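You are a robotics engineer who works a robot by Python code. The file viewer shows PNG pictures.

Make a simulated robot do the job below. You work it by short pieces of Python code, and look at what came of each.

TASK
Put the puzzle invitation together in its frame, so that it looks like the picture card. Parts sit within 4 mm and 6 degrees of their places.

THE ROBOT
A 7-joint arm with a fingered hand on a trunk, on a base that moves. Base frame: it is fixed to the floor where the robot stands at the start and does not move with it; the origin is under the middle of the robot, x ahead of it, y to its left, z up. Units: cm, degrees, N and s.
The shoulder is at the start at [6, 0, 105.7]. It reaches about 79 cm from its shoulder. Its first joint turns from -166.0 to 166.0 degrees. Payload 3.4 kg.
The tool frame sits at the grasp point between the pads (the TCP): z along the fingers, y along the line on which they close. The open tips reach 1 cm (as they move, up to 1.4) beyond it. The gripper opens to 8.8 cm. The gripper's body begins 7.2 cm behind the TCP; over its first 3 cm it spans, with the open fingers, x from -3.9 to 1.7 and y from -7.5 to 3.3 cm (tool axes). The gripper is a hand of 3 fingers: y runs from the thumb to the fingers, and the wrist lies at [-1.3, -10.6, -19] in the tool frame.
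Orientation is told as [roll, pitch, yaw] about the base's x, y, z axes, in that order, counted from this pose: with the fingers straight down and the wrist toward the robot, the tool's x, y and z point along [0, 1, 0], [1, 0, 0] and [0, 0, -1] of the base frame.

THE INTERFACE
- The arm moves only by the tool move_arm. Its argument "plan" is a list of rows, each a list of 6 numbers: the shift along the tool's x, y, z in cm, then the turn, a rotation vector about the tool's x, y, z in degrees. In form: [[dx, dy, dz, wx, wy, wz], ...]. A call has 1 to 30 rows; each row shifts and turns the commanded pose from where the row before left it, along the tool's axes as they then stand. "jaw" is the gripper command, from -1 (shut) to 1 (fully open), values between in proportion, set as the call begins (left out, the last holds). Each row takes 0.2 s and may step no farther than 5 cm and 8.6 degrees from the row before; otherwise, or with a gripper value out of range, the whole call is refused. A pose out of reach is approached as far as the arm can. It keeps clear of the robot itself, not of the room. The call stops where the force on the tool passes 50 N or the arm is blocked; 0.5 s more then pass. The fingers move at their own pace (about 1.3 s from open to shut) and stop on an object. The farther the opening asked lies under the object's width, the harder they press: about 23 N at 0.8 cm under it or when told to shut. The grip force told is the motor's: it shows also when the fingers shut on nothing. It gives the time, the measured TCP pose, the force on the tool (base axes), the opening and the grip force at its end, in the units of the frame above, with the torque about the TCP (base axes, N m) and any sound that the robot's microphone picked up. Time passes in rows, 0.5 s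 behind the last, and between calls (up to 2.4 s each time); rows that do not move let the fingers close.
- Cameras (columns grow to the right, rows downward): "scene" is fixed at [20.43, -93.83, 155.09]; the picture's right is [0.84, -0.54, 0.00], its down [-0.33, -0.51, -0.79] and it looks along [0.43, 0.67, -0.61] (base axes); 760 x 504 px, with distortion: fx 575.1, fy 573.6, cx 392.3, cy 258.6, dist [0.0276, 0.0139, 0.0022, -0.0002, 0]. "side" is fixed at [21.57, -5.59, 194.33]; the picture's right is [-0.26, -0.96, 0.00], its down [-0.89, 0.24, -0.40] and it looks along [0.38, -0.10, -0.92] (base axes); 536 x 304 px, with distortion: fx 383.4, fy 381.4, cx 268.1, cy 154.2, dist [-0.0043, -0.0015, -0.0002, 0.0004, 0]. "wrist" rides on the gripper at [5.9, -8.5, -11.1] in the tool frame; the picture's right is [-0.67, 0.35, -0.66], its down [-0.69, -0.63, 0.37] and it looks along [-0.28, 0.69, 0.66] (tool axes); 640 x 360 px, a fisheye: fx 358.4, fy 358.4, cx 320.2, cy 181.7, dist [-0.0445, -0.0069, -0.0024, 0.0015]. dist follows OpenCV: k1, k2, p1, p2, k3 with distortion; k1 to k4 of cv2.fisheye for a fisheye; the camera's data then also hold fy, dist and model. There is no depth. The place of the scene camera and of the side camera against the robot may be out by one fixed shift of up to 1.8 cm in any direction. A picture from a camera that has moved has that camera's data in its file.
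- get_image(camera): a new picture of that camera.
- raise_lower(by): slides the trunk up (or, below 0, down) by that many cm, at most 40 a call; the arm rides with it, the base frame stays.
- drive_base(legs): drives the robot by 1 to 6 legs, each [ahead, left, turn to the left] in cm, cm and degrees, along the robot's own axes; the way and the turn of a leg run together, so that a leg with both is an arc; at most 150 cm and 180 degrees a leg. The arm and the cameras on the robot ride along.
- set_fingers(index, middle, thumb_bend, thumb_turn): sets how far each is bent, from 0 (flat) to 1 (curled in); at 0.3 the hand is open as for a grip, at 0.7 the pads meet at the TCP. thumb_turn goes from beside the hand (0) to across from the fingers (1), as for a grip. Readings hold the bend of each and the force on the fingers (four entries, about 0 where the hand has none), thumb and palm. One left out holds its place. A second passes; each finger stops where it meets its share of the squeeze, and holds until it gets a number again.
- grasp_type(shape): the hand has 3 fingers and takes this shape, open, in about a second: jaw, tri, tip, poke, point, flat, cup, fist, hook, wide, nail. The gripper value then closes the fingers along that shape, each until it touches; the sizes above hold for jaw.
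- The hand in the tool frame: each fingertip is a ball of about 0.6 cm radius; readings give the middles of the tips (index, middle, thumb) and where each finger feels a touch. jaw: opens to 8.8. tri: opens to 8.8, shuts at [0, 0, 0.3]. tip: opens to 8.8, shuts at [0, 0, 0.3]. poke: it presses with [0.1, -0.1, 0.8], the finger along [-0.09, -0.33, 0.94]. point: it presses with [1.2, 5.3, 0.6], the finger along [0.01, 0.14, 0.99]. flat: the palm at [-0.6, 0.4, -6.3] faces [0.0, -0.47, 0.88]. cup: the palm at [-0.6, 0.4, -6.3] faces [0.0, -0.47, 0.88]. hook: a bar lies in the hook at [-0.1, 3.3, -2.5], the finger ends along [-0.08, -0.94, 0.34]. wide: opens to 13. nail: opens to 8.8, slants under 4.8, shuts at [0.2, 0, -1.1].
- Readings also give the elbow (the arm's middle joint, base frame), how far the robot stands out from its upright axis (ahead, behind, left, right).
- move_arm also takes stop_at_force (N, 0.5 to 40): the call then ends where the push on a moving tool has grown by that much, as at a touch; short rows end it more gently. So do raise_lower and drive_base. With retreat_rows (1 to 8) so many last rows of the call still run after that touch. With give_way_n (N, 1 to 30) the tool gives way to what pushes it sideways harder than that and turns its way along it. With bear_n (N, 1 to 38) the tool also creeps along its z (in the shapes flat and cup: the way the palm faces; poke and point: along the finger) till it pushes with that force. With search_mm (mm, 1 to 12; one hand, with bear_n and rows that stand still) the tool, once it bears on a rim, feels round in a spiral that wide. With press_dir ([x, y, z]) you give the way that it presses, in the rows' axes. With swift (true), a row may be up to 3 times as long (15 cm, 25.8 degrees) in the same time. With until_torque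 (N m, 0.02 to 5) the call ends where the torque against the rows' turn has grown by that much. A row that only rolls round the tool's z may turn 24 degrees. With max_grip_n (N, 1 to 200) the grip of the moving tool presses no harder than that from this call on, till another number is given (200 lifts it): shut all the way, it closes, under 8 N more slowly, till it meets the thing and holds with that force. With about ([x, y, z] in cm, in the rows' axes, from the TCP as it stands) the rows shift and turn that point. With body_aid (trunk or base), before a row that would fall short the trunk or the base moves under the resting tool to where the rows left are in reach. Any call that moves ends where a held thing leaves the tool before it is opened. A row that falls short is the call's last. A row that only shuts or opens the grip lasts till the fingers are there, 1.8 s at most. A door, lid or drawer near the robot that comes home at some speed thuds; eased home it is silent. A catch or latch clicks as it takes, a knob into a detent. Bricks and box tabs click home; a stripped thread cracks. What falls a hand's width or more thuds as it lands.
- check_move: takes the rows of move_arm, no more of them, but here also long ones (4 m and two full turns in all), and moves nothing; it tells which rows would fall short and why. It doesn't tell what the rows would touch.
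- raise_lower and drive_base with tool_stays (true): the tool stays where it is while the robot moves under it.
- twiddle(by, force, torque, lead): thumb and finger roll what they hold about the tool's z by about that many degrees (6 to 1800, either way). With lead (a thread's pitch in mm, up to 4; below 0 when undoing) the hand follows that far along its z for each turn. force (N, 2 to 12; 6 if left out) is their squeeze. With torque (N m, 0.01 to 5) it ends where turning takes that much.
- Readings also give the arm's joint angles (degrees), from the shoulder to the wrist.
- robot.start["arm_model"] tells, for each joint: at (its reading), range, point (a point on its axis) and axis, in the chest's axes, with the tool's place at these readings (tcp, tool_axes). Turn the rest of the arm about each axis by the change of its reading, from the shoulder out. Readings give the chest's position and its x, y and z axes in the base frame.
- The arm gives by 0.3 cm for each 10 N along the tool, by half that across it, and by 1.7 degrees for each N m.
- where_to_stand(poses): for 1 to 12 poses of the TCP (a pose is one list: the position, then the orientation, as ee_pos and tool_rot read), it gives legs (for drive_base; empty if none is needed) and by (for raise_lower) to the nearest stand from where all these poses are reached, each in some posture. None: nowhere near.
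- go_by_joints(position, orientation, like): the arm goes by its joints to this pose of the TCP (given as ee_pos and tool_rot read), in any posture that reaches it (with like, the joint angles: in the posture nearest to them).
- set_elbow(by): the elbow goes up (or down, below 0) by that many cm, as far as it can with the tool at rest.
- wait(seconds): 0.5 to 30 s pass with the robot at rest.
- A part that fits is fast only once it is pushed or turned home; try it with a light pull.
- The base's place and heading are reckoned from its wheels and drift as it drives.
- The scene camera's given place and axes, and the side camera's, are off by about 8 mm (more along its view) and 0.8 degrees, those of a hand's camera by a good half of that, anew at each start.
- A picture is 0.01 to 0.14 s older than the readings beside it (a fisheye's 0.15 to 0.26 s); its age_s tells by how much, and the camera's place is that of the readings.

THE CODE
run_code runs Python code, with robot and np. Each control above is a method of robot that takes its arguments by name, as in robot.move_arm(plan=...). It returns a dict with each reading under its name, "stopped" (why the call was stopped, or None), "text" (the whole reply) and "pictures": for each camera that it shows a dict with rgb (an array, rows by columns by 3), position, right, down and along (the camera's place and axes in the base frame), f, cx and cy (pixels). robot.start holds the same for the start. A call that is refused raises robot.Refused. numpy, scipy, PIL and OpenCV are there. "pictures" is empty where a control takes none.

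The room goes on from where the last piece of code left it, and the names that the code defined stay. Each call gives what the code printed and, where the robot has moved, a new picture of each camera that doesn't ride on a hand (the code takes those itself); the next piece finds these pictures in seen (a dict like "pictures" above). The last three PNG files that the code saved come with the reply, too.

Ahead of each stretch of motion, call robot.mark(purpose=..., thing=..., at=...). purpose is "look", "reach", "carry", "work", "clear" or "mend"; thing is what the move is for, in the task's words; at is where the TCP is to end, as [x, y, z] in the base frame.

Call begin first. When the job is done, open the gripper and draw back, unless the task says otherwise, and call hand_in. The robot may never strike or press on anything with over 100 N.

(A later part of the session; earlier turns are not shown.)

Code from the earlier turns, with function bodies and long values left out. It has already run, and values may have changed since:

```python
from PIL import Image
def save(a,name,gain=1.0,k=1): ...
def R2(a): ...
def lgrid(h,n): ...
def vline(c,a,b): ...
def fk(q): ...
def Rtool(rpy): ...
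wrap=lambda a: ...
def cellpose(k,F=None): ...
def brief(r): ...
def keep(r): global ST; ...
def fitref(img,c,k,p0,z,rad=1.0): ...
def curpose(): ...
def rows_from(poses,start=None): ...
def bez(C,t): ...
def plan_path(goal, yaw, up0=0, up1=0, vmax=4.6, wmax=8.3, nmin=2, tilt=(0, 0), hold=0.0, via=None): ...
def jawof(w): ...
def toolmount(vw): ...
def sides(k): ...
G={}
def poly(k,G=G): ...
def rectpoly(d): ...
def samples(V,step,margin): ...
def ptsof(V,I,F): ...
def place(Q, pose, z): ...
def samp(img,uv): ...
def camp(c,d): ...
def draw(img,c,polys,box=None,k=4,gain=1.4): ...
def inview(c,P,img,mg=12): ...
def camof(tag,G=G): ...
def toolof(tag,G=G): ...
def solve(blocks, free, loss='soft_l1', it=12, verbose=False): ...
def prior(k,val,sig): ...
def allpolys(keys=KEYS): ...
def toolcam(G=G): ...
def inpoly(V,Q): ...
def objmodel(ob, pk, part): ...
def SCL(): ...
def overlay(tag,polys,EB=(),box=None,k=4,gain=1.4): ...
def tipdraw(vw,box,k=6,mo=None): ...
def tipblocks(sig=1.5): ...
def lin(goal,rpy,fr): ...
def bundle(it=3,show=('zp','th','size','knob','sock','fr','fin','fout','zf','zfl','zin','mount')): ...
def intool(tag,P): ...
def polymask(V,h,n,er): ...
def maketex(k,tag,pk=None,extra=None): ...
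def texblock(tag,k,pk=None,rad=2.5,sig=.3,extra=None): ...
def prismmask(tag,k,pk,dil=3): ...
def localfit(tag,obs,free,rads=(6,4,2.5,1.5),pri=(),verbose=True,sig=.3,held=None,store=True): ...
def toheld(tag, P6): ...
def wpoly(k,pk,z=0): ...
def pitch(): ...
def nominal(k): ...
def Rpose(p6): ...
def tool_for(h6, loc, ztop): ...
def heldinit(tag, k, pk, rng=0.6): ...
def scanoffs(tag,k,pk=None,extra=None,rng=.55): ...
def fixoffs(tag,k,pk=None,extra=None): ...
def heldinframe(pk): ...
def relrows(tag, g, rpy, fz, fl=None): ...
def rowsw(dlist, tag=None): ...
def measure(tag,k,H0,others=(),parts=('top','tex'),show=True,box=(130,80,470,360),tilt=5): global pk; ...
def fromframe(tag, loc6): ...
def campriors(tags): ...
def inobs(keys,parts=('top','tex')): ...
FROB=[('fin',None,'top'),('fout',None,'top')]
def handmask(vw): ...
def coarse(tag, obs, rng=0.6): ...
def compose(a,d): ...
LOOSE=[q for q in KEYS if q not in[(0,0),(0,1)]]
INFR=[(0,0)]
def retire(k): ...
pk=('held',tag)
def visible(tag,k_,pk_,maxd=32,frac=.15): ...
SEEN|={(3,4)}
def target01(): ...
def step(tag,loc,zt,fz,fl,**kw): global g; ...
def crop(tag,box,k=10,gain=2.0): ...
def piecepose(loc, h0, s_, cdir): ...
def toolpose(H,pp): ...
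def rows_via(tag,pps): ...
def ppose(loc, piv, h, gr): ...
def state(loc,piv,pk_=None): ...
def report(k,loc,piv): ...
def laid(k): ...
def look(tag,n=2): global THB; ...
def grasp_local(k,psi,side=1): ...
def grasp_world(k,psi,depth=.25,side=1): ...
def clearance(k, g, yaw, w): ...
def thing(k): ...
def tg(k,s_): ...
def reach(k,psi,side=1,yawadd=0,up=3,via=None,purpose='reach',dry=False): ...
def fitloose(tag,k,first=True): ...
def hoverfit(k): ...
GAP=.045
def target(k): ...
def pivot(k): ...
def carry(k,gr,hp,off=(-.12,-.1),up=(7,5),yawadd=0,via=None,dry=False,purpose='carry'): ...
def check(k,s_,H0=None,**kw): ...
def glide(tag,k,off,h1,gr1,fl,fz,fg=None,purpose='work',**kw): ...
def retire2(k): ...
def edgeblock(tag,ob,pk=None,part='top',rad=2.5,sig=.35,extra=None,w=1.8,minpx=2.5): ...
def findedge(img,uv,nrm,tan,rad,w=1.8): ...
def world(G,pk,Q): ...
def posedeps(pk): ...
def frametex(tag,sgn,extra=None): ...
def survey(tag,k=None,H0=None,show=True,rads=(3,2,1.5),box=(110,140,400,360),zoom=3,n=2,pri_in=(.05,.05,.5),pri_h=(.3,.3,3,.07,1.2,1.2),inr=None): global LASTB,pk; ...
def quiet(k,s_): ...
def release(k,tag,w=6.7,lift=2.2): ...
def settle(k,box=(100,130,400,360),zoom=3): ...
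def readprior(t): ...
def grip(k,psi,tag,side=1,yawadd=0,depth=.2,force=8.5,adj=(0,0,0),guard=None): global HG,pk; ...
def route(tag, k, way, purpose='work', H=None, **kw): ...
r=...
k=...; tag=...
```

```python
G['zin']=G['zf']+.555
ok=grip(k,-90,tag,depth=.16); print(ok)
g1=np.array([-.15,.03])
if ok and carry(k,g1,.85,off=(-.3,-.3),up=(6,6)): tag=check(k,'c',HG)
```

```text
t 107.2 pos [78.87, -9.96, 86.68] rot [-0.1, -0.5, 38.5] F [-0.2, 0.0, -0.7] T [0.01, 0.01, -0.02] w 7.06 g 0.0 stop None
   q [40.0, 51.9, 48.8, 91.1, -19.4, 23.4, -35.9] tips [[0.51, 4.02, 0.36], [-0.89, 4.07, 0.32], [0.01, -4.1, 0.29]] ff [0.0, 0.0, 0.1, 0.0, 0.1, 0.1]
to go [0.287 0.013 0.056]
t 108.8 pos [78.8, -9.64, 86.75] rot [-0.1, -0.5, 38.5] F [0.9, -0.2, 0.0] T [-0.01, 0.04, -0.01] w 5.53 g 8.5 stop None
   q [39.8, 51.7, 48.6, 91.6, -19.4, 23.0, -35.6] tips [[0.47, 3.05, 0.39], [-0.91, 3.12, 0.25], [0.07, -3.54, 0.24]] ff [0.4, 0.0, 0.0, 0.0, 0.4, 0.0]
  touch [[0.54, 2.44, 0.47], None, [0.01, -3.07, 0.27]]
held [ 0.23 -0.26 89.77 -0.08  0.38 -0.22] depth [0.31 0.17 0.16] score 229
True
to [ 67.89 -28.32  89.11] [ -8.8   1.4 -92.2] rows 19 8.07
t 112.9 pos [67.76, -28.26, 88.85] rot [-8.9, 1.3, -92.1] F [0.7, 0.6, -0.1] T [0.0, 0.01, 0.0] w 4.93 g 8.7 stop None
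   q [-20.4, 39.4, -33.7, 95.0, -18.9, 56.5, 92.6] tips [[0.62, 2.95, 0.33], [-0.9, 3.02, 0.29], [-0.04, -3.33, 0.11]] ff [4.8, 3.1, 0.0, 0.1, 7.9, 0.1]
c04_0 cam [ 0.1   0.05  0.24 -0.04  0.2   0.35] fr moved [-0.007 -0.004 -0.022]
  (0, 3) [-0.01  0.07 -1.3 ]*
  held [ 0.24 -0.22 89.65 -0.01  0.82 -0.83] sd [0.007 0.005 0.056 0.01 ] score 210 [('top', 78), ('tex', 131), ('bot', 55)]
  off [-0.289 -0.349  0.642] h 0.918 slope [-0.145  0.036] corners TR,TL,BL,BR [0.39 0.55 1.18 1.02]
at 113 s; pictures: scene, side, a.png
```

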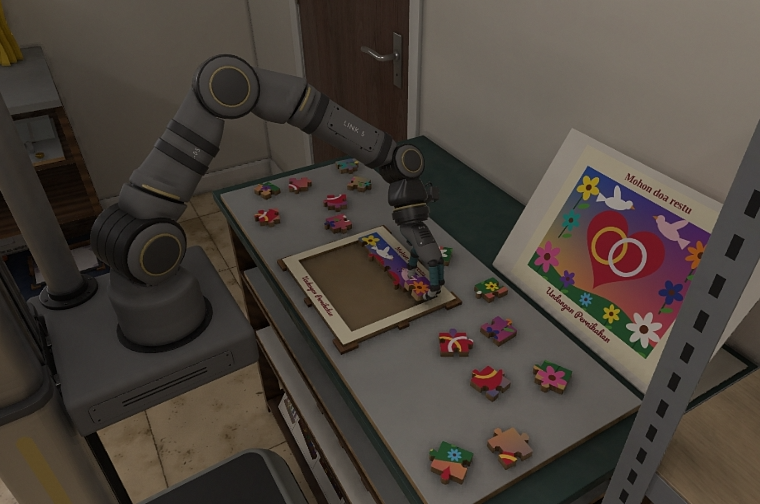

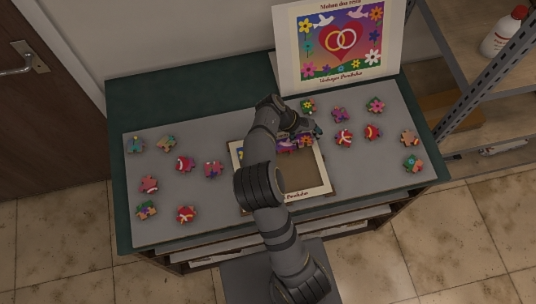

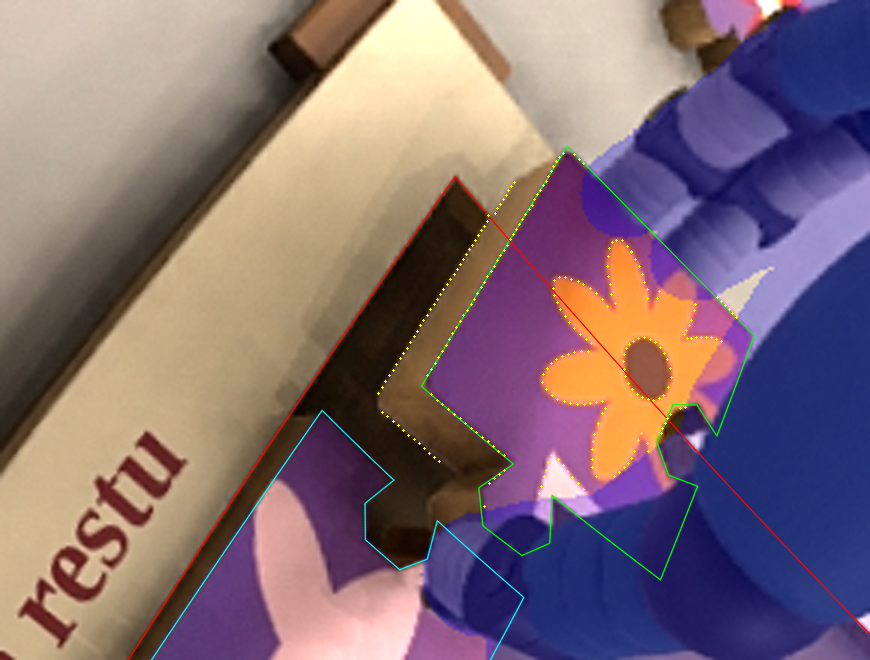

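```python
def approach(tag,k,gr,h=.17,end=(.03,.06),o=(-.26,-.26),**kw):
    d,h0,g0=state(target(k),pivot(k),('held',tag)); gr=np.array(gr); o=np.array(o); end=np.array(end)
    way=[(*(d[:2]+(o-d[:2])*.7),h0+(h-h0)*.3,g0+(gr-g0)*.6),(*o,h0+(h-h0)*.7,gr),(*(o+(end-o)*.15),h,gr),(*(o+(end-o)*.6),h,gr),(*end,h,gr)]
    return route(tag,k,way,**kw)
r=approach(tag,k,g1)
tag=check(k,'d')
```

```text
t 114.3 pos [68.2, -28.02, 88.28] rot [-8.9, 1.2, -92.6] F [-1.1, -0.8, 0.2] T [0.03, -0.03, -0.04] w 4.93 g 8.2 stop None
   q [-20.3, 40.8, -33.3, 94.0, -18.3, 56.7, 93.4] tips [[0.62, 2.95, 0.33], [-0.9, 3.02, 0.29], [-0.04, -3.33, 0.11]] ff [4.8, 3.2, 0.0, 0.0, 8.0, 0.0]
d04_0 cam [-0.05 -0.13 -0.04 -0.11  0.27  0.02] fr moved [-0.002 -0.002 -0.007]
  (0, 3) [ 0.02  0.13 -0.71]*
  held [ 0.25 -0.24 89.83 -0.02  1.08 -0.3 ] sd [0.01  0.007 0.06  0.013] score 171 [('top', 78), ('tex', 131)]
  off [-0.098 -0.279 -0.341] h 0.033 slope [-0.155  0.038] corners TR,TL,BL,BR [-0.53 -0.36  0.31  0.14]
at 114 s; pictures: scene, side, a.png
```

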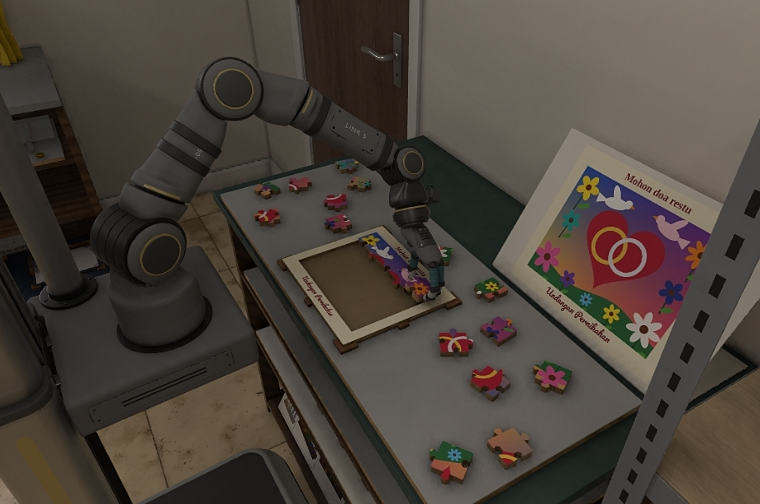

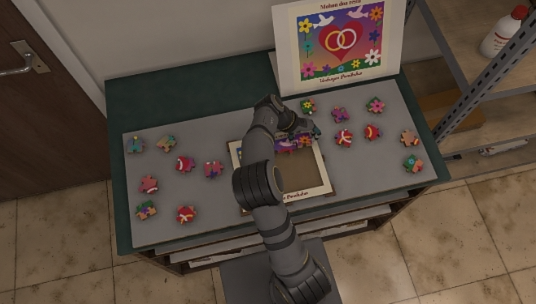

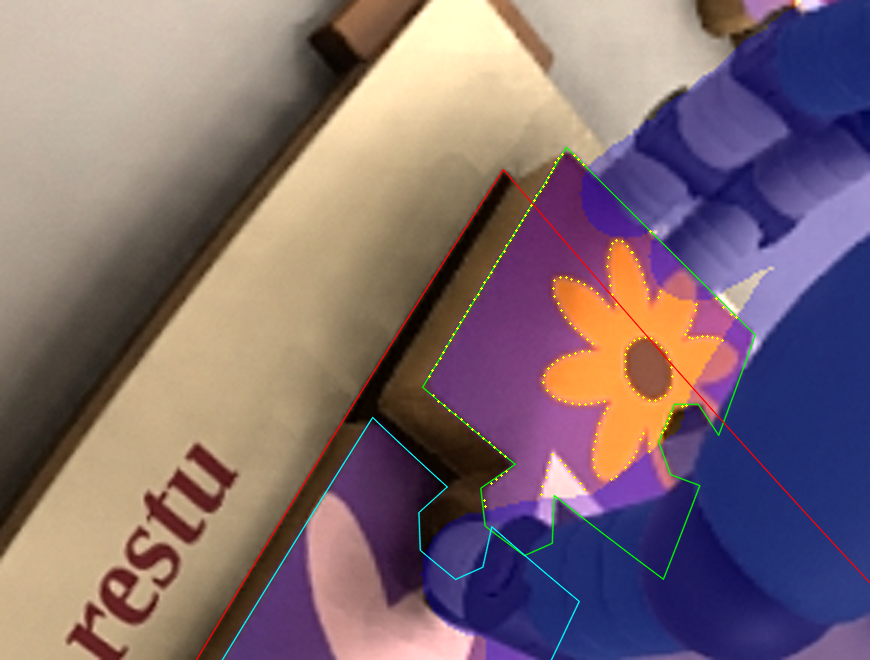

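```python
import inspect
print(k,tag,pk)
r=glide(tag,k,(0,.0),.13,g1,[.5,1],[.8,1]); tag=check(k,'e')
```

```text
(0, 4) d04_0 ('held', 'd04_0')
t 114.9 pos [68.22, -27.76, 88.35] rot [-9.1, 0.8, -92.3] F [-0.5, -1.4, 0.4] T [-0.02, -0.01, 0.01] w 4.93 g 8.9 stop None
   q [-20.9, 41.1, -33.4, 93.7, -18.7, 57.1, 93.6] tips [[0.62, 2.95, 0.33], [-0.9, 3.02, 0.29], [0.01, -3.28, 0.15]] ff [5.1, 3.4, 0.0, 0.0, 7.5, 0.0]
e04_0 cam [-0.03 -0.12  0.02 -0.01  0.26  0.05] fr moved [ 0.002  0.    -0.   ]
  (0, 3) [ 0.02  0.13 -0.75]
  held [ 0.25 -0.24 89.78 -0.03  0.95 -0.66] sd [0.011 0.007 0.059 0.014] score 168 [('top', 79), ('tex', 124)]
  off [-0.029  0.02  -0.015] h 0.138 slope [-0.152  0.03 ] corners TR,TL,BL,BR [-0.38 -0.24  0.42  0.28]
at 115 s; pictures: scene, side, a.png
```

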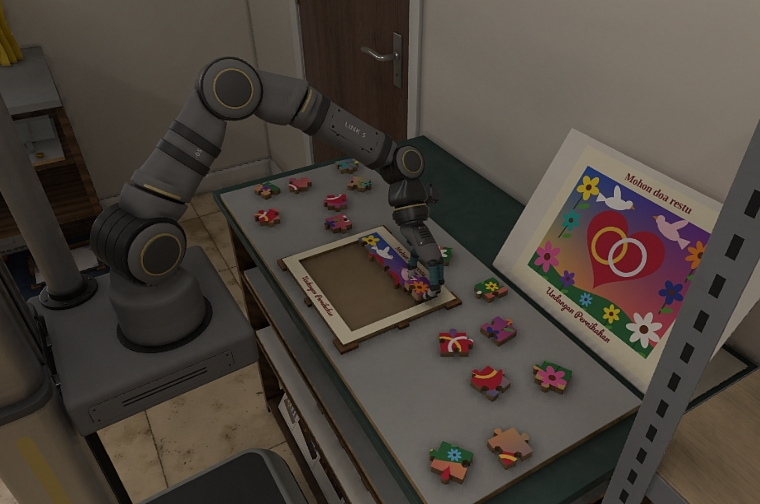

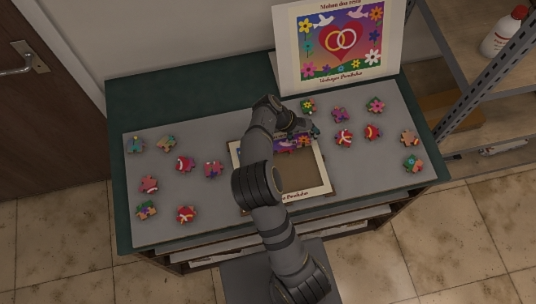

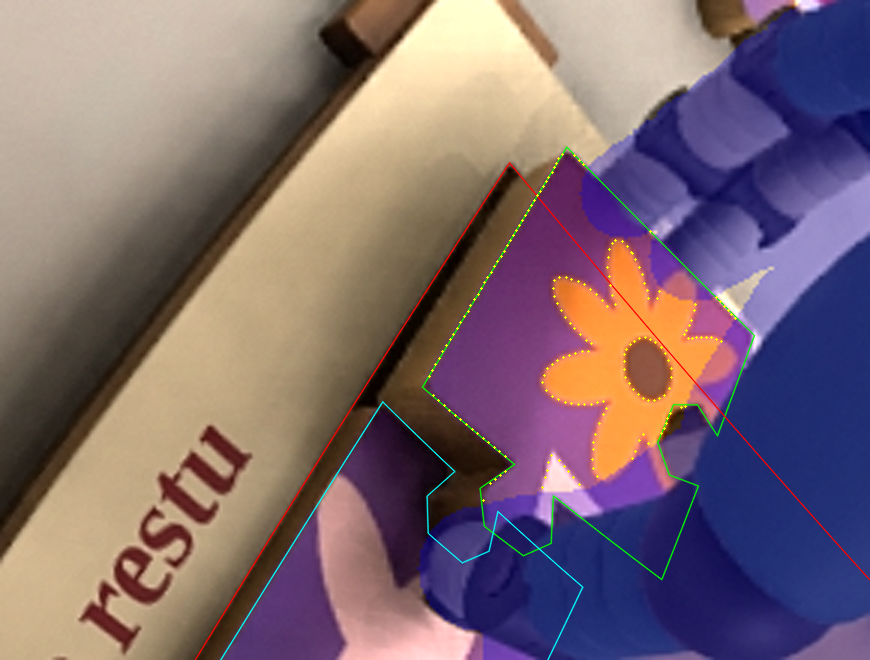

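```python
r=glide(tag,k,(.0,.0),-.22,(-.07,.06),[.5,1,1,1],[.3,.6,.85,1],[0,.3,.7,1],stop_at_force=4); tag=check(k,'f')
```

```text
t 116.1 pos [68.27, -27.8, 87.84] rot [-4.5, 2.3, -91.9] F [1.3, -0.8, 1.5] T [0.07, -0.02, -0.03] w 4.93 g 8.5 stop None
   q [-21.6, 38.3, -34.2, 98.7, -18.7, 50.8, 96.0] tips [[0.62, 2.95, 0.33], [-0.9, 3.02, 0.29], [-0.01, -3.37, 0.22]] ff [5.0, 3.3, 0.0, 0.0, 9.5, 0.1]
f04_0 cam [ 0.08 -0.01  0.12 -0.29  0.87 -0.01] fr moved [-0.     0.006  0.006]
  (0, 3) [0.07 0.19 0.03]*
  held [ 0.27 -0.26 90.11 -0.04  0.81  0.05] sd [0.01  0.007 0.059 0.013] score 178 [('top', 80), ('tex', 130)]
  off [0.01  0.009 0.202] h -0.22 slope [-0.094  0.05 ] corners TR,TL,BL,BR [-0.69 -0.46 -0.06 -0.28]
at 116 s; pictures: scene, side, a.png
```

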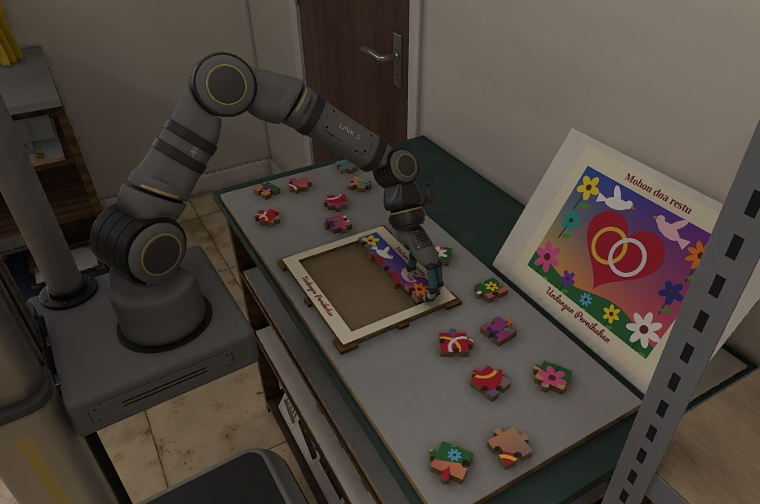

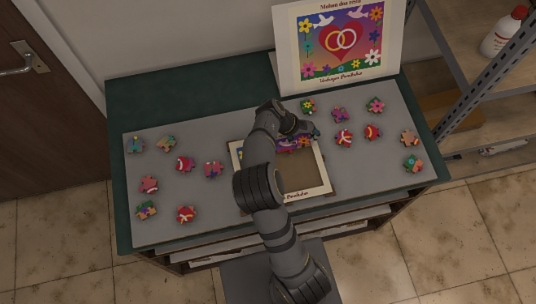

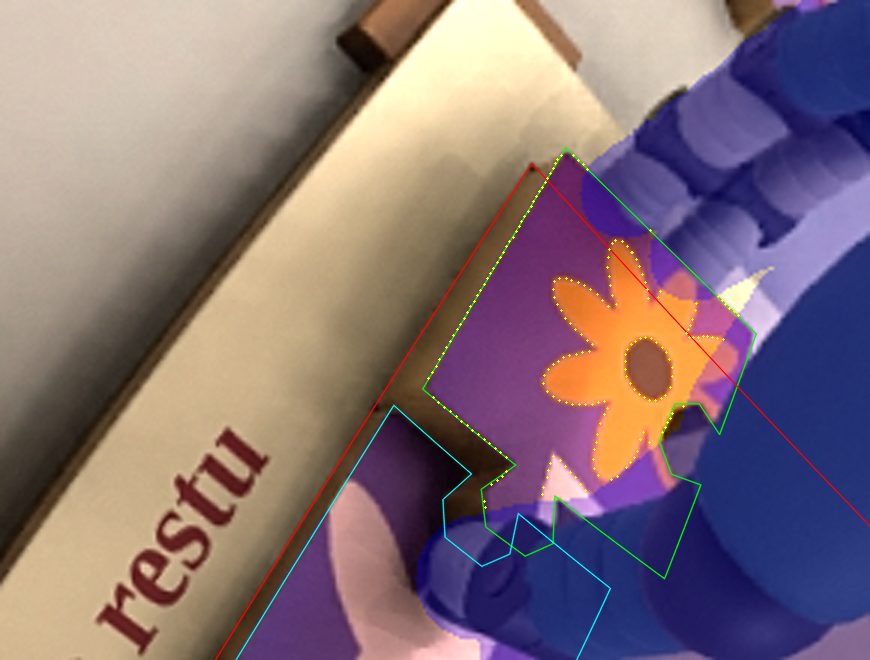

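```python
tag=release(k,tag)
```

```text
t 118.6 pos [68.18, -27.67, 90.08] rot [1.3, 0.4, -92.3] F [-0.2, 0.5, 0.7] T [0.0, -0.01, -0.01] w 6.61 g 0.0 stop None
   q [-26.8, 33.4, -38.2, 104.0, -22.6, 47.3, 102.0] tips [[0.5, 3.88, 0.28], [-0.89, 3.9, 0.33], [-0.02, -4.03, 0.23]] ff [0.0, 0.0, 0.0, 0.0, 0.1, 0.0]
r04_0 cam [ 0.01 -0.12 -0.28  0.06  0.85  0.55] fr moved [ 0.001  0.002 -0.012]
  (0, 3) [ 0.04  0.2  -0.04]
  held [ 0.23 -0.29 90.11 -2.68 -0.72  0.26] sd [0.009 0.006 0.058 0.015] score 240 [('top', 120), ('tex', 159)]
  top corners over laid level [-0.04 -0.06 -0.07 -0.05] off nominal [0.03 0.23 0.29]
  LAID
at 119 s; pictures: scene, side, a.png
```

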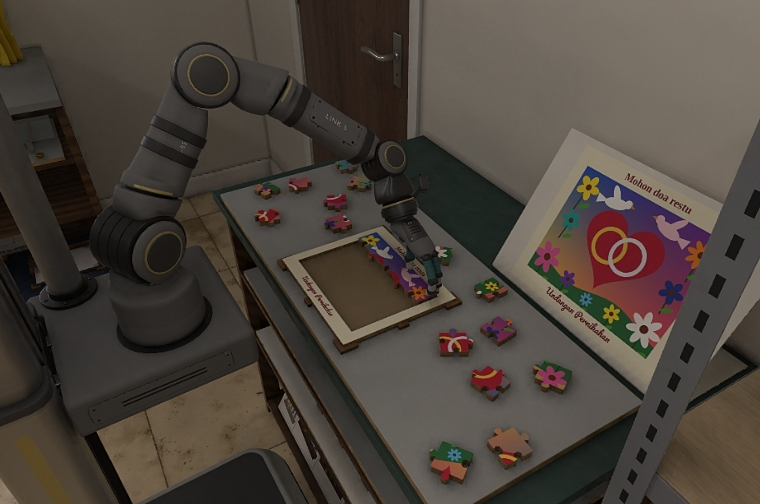

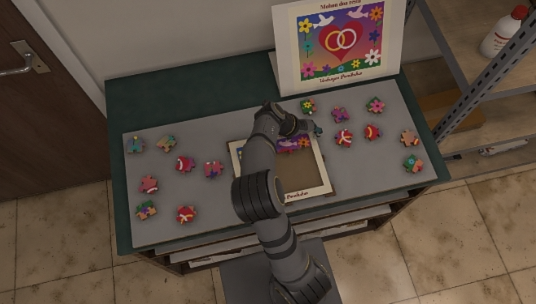

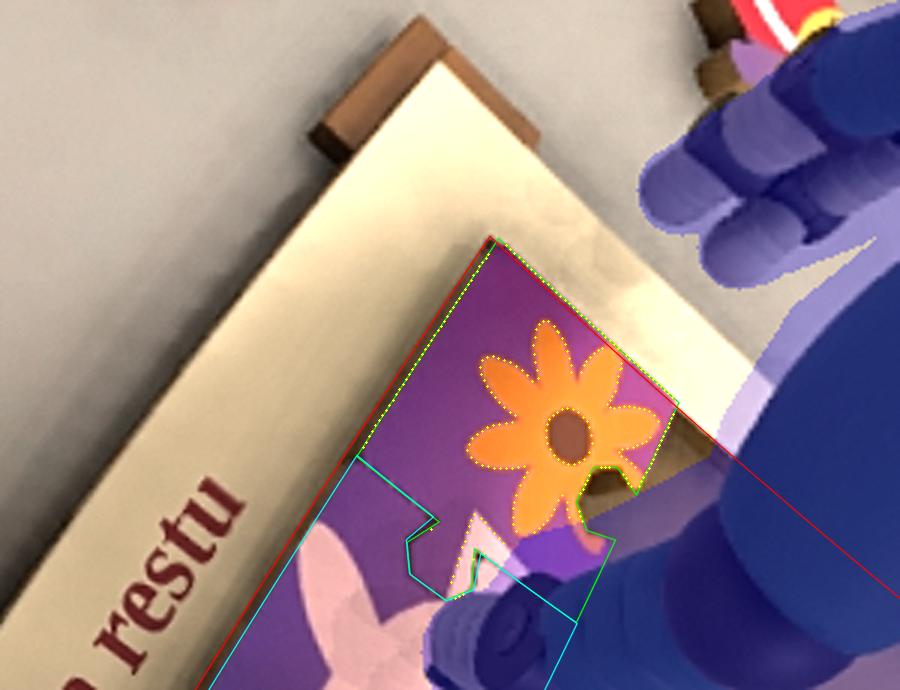

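```python
for q in INFR: print(q,np.round(G['in',q],3),np.round(G['in',q]-nominal(q),3))
print(pitch(),G['size'],GAP,G['fr'],[ (kk,np.round(v,3)) for kk,v in G.items() if isinstance(kk,str)])
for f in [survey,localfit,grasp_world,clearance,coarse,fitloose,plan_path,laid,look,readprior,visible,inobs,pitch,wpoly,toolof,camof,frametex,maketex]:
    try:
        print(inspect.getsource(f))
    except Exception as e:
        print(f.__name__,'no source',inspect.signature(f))
print(FROB)
```

```text
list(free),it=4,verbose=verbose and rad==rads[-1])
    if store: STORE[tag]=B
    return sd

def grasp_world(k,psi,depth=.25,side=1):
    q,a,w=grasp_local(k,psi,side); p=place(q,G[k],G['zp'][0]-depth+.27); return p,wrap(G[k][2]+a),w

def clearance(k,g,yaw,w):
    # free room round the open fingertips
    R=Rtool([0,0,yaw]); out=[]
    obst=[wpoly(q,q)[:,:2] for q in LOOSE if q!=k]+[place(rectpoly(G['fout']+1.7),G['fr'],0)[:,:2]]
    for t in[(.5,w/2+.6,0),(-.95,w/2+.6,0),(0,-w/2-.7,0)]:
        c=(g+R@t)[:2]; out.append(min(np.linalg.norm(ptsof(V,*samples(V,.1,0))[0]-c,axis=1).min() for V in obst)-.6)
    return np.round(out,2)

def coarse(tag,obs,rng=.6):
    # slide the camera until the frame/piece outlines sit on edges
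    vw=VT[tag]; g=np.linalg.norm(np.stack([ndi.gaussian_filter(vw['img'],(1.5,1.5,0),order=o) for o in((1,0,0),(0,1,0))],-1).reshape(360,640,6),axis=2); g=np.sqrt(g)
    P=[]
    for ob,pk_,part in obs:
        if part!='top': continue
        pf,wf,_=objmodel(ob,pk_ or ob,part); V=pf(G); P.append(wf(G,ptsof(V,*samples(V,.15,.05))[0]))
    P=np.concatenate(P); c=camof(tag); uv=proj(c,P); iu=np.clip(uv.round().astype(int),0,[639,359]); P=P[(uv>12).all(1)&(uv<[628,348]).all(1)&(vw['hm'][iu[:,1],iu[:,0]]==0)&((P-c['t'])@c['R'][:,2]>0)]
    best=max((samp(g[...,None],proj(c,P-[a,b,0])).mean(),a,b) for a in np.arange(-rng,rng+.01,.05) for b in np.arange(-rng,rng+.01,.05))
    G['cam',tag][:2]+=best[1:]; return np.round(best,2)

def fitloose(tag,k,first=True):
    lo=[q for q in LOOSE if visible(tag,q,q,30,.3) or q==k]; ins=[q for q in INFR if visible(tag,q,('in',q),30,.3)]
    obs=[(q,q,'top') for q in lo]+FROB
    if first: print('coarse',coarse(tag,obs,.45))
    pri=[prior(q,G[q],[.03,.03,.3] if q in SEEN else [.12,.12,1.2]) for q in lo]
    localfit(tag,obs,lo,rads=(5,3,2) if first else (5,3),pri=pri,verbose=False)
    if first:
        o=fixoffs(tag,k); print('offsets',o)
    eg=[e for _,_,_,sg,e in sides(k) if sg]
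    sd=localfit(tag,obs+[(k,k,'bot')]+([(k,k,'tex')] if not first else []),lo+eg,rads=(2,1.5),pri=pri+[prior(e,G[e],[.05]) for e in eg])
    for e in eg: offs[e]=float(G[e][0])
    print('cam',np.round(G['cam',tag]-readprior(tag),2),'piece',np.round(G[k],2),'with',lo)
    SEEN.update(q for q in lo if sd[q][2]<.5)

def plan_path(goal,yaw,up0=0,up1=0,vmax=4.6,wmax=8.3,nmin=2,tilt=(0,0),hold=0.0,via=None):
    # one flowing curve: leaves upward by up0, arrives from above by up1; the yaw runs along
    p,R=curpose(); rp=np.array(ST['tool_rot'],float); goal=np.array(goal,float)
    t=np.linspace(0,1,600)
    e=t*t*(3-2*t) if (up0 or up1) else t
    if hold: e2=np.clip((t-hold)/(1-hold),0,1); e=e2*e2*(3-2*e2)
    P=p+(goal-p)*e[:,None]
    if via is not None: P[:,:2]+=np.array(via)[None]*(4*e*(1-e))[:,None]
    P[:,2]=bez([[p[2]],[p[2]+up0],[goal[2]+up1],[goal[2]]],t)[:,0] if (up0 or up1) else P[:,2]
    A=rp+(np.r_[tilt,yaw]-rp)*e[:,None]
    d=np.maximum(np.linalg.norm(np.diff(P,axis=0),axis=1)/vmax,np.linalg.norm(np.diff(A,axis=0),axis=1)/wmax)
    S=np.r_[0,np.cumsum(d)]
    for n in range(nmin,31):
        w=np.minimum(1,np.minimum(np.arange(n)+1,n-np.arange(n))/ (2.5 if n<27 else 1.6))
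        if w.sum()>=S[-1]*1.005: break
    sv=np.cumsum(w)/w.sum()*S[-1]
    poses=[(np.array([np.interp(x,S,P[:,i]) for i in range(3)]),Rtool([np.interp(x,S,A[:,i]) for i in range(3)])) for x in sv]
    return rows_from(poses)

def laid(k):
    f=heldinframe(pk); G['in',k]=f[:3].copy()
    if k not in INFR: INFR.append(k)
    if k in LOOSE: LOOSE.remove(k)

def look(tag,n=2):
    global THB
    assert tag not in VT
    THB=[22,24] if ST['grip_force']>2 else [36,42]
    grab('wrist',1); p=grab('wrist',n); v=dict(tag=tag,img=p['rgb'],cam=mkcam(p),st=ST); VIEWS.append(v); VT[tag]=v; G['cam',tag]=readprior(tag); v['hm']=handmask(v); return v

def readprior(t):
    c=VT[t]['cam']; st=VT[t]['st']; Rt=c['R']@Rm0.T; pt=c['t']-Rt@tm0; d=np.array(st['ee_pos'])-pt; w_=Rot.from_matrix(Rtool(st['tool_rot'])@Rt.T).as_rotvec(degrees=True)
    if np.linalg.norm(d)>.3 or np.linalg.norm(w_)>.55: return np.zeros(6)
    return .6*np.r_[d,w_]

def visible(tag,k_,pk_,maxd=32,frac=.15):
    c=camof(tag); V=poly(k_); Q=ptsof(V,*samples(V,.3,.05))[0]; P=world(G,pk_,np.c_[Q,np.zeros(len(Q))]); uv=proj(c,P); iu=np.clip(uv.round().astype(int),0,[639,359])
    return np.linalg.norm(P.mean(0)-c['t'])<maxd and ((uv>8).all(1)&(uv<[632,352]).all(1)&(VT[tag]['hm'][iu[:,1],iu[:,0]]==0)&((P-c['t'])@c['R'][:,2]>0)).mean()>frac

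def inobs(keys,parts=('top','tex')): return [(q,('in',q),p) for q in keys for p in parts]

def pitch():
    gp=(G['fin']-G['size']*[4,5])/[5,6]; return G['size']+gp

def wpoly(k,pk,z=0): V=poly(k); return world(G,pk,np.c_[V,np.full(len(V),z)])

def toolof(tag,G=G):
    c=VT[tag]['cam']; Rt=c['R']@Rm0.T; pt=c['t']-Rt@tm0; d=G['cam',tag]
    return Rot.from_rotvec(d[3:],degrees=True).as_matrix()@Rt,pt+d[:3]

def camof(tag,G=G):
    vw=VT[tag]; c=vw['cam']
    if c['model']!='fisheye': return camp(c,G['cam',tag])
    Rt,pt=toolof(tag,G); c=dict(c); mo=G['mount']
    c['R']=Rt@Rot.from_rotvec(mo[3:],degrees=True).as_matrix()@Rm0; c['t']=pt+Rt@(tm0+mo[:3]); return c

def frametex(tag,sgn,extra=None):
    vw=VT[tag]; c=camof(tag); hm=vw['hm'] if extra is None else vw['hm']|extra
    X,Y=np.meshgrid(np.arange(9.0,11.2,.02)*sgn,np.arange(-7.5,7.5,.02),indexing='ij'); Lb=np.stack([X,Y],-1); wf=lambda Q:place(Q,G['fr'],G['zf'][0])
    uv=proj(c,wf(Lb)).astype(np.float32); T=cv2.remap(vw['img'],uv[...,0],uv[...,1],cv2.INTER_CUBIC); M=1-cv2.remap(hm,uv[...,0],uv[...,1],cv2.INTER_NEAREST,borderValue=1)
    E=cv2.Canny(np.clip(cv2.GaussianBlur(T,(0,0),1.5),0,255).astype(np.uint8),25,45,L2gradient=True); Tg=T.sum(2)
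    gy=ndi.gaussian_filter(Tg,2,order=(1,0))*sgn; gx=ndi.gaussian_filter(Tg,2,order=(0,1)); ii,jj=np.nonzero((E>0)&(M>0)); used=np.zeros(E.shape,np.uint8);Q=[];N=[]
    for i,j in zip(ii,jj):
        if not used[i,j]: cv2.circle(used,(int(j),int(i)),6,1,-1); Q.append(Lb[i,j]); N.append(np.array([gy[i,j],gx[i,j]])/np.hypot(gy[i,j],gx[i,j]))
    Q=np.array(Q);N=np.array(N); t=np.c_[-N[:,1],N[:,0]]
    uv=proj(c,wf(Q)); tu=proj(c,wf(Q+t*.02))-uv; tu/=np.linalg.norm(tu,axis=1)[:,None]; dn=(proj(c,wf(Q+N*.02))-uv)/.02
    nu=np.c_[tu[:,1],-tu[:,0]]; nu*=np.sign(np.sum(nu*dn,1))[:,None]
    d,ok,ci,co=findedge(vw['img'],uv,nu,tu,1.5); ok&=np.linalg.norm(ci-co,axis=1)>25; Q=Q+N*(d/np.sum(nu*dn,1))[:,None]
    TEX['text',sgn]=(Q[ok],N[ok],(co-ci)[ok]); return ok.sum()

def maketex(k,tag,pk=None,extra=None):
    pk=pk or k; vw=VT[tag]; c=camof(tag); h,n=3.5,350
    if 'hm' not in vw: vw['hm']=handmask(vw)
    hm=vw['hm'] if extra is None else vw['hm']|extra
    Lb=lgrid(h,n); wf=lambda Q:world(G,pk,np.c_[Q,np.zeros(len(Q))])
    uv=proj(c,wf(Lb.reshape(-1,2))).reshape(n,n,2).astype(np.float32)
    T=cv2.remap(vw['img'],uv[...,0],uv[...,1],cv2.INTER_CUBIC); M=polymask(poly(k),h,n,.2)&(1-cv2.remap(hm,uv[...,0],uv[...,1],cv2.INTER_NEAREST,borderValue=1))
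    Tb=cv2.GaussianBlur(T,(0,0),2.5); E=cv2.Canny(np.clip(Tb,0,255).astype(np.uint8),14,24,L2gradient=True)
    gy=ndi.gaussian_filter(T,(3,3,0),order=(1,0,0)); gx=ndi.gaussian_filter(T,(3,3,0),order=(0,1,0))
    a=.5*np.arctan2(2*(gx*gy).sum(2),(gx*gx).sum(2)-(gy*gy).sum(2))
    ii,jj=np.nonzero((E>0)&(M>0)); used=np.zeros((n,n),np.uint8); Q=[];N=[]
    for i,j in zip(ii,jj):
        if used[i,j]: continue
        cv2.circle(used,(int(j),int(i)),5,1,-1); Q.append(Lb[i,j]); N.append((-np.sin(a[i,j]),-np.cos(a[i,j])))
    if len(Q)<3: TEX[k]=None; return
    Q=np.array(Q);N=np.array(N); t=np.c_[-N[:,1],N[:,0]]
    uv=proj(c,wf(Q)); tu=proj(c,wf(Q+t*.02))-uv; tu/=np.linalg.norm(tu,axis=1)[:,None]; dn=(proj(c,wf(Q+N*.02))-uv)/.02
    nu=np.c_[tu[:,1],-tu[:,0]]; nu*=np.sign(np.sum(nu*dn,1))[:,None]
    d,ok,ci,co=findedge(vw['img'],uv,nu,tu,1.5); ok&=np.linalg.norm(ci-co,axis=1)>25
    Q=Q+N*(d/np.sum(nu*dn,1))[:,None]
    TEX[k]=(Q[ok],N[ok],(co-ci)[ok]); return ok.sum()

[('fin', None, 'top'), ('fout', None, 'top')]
at 119 s; pictures: none, as the robot has not moved
```

```python
for q in INFR: print(q,np.round(G['in',q],3),np.round(G['in',q]-nominal(q),3))
print(pitch(),G['size'],GAP,G['fr'],[ (kk,np.round(v,3)) for kk,v in G.items() if isinstance(kk,str)])
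print({kk:np.round(v,2).tolist() for kk,v in G.items() if isinstance(kk,tuple) and kk[0] in('v','h')})
print({q:np.round(G[q],1).tolist() for q in LOOSE},SEEN)
```

```text
(0, 0) [ 6.572  9.17  -0.048] [-0.011 -0.009 -0.048]
(0, 1) [ 6.571  4.629 -0.048] [-0.012  0.039 -0.048]
(0, 2) [ 6.54   0.009 -0.227] [-0.043  0.009 -0.227]
(0, 3) [ 6.625 -4.394 -0.04 ] [ 0.042  0.195 -0.04 ]
(0, 4) [ 6.611 -8.953  0.288] [0.028 0.226 0.288]
[4.38866057 4.58936257] [4.3462687  4.53763112] 0.045 [ 61.56322331 -18.80768662  -1.8691415 ] [('size', array([4.346, 4.538])), ('knob', array([0.345, 0.614, 0.569, 0.33 , 0.945])), ('sock', array([0.46 , 0.64 , 0.55 , 0.345, 0.945])), ('zp', array([86.602])), ('th', array([1.187])), ('fr', array([ 61.563, -18.808,  -1.869])), ('fin', array([17.597, 22.999])), ('fout', array([22.744, 26.96 ])), ('zf', array([86.609])), ('zfl', array([85.984])), ('mount', array([-0.07 ,  0.677,  0.265, -0.364,  0.274, -0.409])), ('zin', array([87.164]))]
{('v', 0, 0): [-0.07], ('v', 0, 1): [0.1], ('v', 0, 2): [0.03], ('v', 0, 3): [0.27], ('v', 1, 0): [0.17], ('v', 1, 1): [0.33], ('v', 1, 2): [0.01], ('v', 1, 3): [0.04], ('v', 2, 0): [-0.17], ('v', 2, 1): [-0.17], ('v', 2, 2): [0.2], ('v', 2, 3): [-0.0], ('v', 3, 0): [0.05], ('v', 3, 1): [-0.19], ('v', 3, 2): [0.18], ('v', 3, 3): [-0.2], ('h', 0, 0): [0.0], ('h', 0, 1): [0.45], ('h', 0, 2): [-0.14], ('h', 0, 3): [-0.23], ('h', 0, 4): [0.21], ('h', 1, 0): [-0.1], ('h', 1, 1): [-0.05], ('h', 1, 2): [-0.22], ('h', 1, 3): [-0.28], ('h', 1, 4): [-0.41], ('h', 2, 0): [-0.41], ('h', 2, 1): [-0.02], ('h', 2, 2): [0.03], ('h', 2, 3): [-0.39], ('h', 2, 4): [0.04]}
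{(1, 0): [80.3, 22.7, -11.4], (1, 1): [65.3, -50.8, -169.4], (1, 2): [65.5, -41.1, 58.1], (1, 3): [70.2, 8.7, -25.5], (1, 4): [73.9, -42.7, 5.0], (2, 0): [78.4, 13.1, -50.8], (2, 1): [60.1, -61.0, -93.6], (2, 2): [54.7, 11.3, 161.0], (2, 3): [66.1, 20.6, 153.9], (2, 4): [66.3, 0.8, -184.3], (3, 0): [74.4, -55.0, -154.9], (3, 1): [58.7, 22.0, -165.4], (3, 2): [52.0, -58.5, -148.3], (3, 3): [79.8, -33.8, -90.0], (3, 4): [78.0, -20.2, 133.3]} {(2, 4), (1, 2), (0, 4), (3, 4), (1, 1), (0, 3), (1, 4), (0, 2), (3, 3), (1, 3)}
at 119 s; pictures: none, as the robot has not moved
```

```python
def reloc(tag,tag0):
    # same arm posture before and after the drive: the change of the camera correction is the odometry error
    look(tag); d0=G['cam',tag0]-readprior(tag0); G['cam',tag]=readprior(tag)+d0
    ins=[q for q in INFR if visible(tag,q,('in',q),45)]; lo=[q for q in LOOSE if q in SEEN and visible(tag,q,q,30,.3)]
    obs=FROB+inobs(ins)+[(q,q,'top') for q in lo]
    print('coarse',coarse(tag,obs,1.0))
    for rad in(6,4,2.5,1.5):
        B=[texblock(tag,ob,p_,rad,.3*max(1,rad/2)) if pt=='tex' else edgeblock(tag,ob,p_,pt,rad=rad,sig=.35*max(1,rad/2)) for ob,p_,pt in obs]; B=[b for b in B if b]
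        solve(B+[prior(('cam',tag),readprior(tag)+d0,[1,1,.1,.3,.3,2])],[('cam',tag)],it=4)
    e=G['cam',tag]-readprior(tag)-d0; print('odometry error',np.round(e,3),ins,lo)
    save(overlay(tag,[(wpoly(q,('in',q)),(0,255,255)) for q in ins]+[(wpoly(q,q),(0,255,0)) for q in lo]+[(place(rectpoly(G['fin']),G['fr'],G['zf'][0]),(255,0,0))],B,(0,0,640,360),2,1.8),'a.png')
    return e
def applyreloc(tag,e):
    R,p=toolof(tag)
    for q in LOOSE+['fr']:
        G[q][:2]=R2(-e[5])@(G[q][:2]-p[:2])+p[:2]-e[:2]; G[q][2]-=e[5]
    G['cam',tag][[0,1,5]]-=e[[0,1,5]]
k=(1,0); print(grasp_world(k,90))
robot.mark(purpose='reach',thing=thing(k),at=(np.array(ST['ee_pos'])+[0,8.5,0]).tolist())
r=keep(robot.drive_base(legs=[[0,8.5,0]])); brief(r); print(r['text'][:900])
t2=tg(k,'b'); e=reloc(t2,tag)
```

```text
(array([80.39318882, 22.37519722, 86.62210106]), np.float64(78.60759326152237), np.float64(5.487631115513343))
t 119.9 pos [68.2, -19.79, 90.14] rot [1.2, 0.4, -92.4] F [-0.3, 0.1, -1.0] T [0.01, 0.0, 0.01] w 6.61 g 0.2 stop None
   q [-26.8, 33.5, -38.2, 103.8, -22.6, 47.4, 101.9] tips [[0.5, 3.88, 0.28], [-0.89, 3.9, 0.33], [-0.02, -4.03, 0.23]] ff [0.1, 0.0, 0.1, 0.1, 0.1, 0.0]
time: 119.9
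ee_pos: [68.2, -19.79, 90.14]
tool_rot: [1.2, 0.4, -92.4]
force: [-0.3, 0.1, -1.0]
ft_torque: [0.01, 0.0, 0.01]
width: 6.61
grip_force: 0.2
shape: jaw
bend: [0.39, 0.4, 0.4, 0.98]
finger forces: [0.1, 0.0, 0.1, 0.1, 0.1, 0.0]
fingertips: [[0.5, 3.88, 0.28], [-0.89, 3.9, 0.33], [-0.02, -4.03, 0.23]]
joint angles: [-26.8, 33.5, -38.2, 103.8, -22.6, 47.4, 101.9]
elbow: [42.03, -0.26, 125.93]
trunk travel left (down, up): [-53.1, 5.9]
robot x, y, heading: [20.16, -5.89, -0.2]
stands out: [55.6, 26.8, 27.5, 27.5]
chest position: [20.38, -5.51, 105.84]
chest axes: [[1.0, -0.0029, 0.0001], [0.0029, 1.0, -0.0009], [-0.0001, 0.0009, 1.0]]
coarse [ 3.72  0.   -0.25]
odometry error [-0.014 -0.028  0.212  0.084 -0.726 -0.508] [(0, 1), (0, 2), (0, 3), (0, 4)] [(3, 3), (3, 4)]
at 120 s; pictures: scene, side, a.png
```

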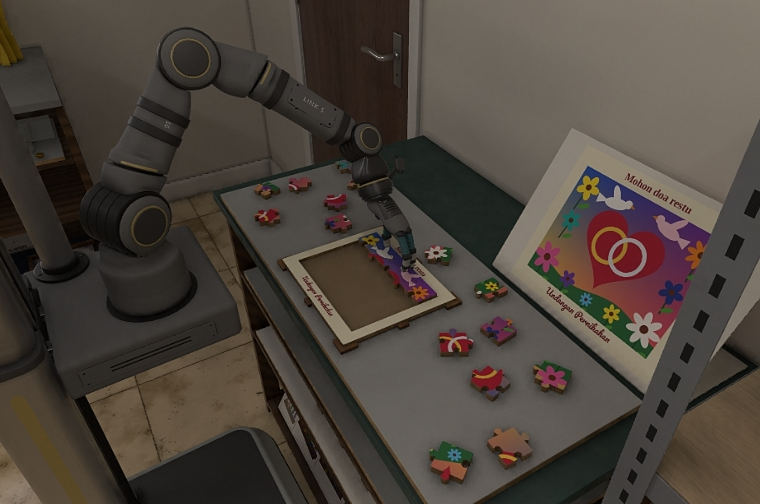

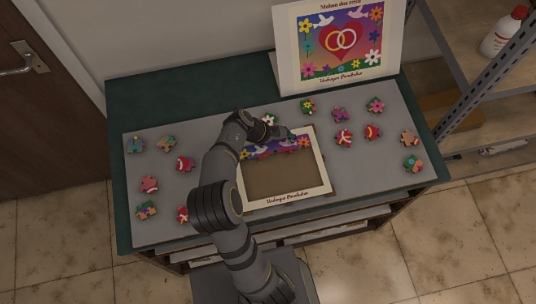

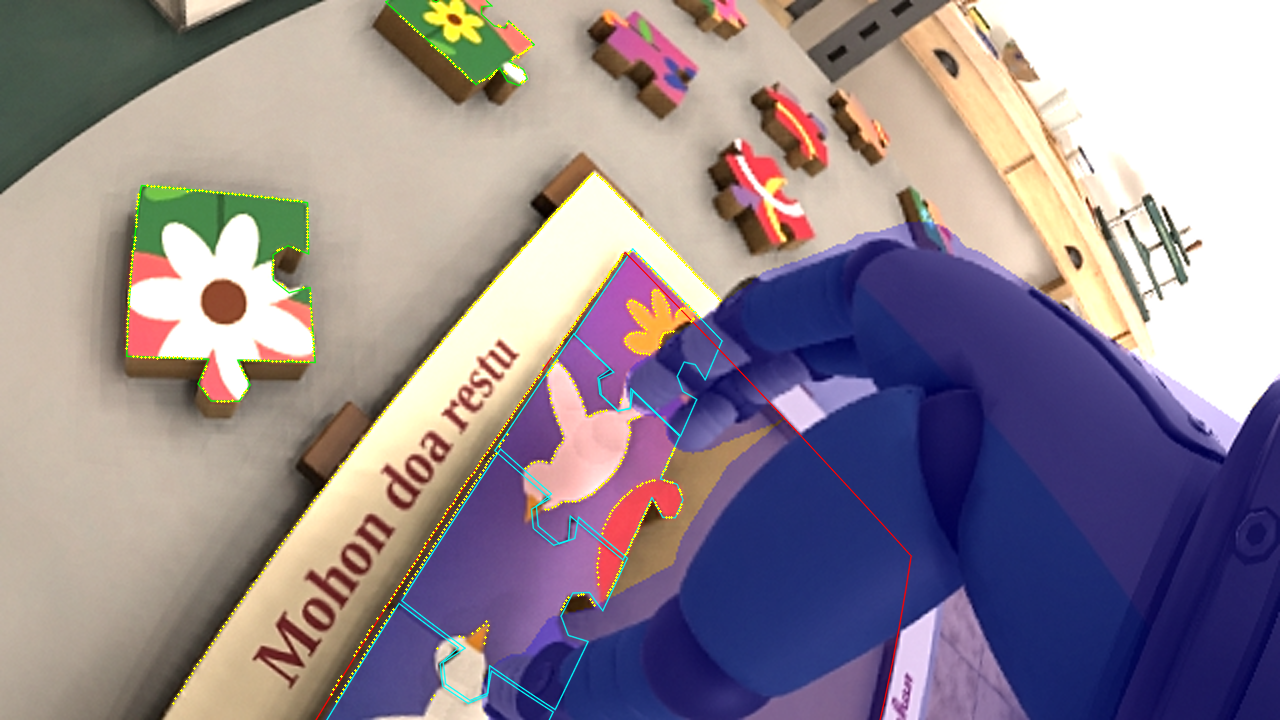

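```python
G['cam',t2]=readprior(t2)+[0,-.12,0,0,0,0]
G['in',(0,2)][1]+=.1
for i in range(2): survey(t2,None,pri_in=(.1,.1,.5),inr=(4,3),box=(0,0,640,360),zoom=2)
print(G['fr'])
k=(1,0); ok=reach(k,90,up=4)
if ok: tag=hoverfit(k)
```

```text
b10_0 cam [-0.   -0.16 -0.08  0.23  0.1  -0.07] fr moved [-0.004  0.009  0.007]
  (0, 1) [ 0.05  0.07 -0.08]*  (0, 2) [0.04 0.13 0.  ]*  (0, 3) [0.04 0.17 0.01]  (0, 4) [0.03 0.25 0.22]
b10_0 cam [-0.   -0.15 -0.08  0.23  0.09 -0.07] fr moved [-0.     0.002  0.002]
  (0, 1) [ 0.05  0.09 -0.09]  (0, 2) [0.04 0.13 0.01]  (0, 3) [0.04 0.17 0.01]  (0, 4) [0.03 0.26 0.2 ]
[ 61.55942452 -18.79705688  -1.85978512]
to [80.39 22.38 89.22] 78.6 rows 23 room [9.87 9.95 1.7 ]
t 125.0 pos [80.28, 22.54, 89.27] rot [0.2, 0.0, 78.2] F [-0.8, -0.2, 0.9] T [-0.02, 0.01, -0.02] w 6.78 g 0.0 stop None
   q [-1.4, 72.8, 50.2, 41.1, -16.6, 56.5, -58.4] tips [[0.45, 3.94, 0.34], [-0.97, 3.97, 0.28], [0.02, -4.08, 0.15]] ff [0.0, 0.0, 0.1, 0.1, 0.0, 0.1]
coarse [ 3.    0.05 -0.  ]
offsets {('h', 1, 0): (-0.1, -0.13, 2.86), ('v', 1, 0): (0.17, 0.19, 2.4)}
rms 0.6988504332446205 n 236 it 1
cam [ 0.04  0.02 -0.12  0.18  0.01 -0.02] piece [80.2  22.6  -9.96] with [(1, 0), (2, 3)]
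tex 138
at 125 s; pictures: scene, side, a.png
```

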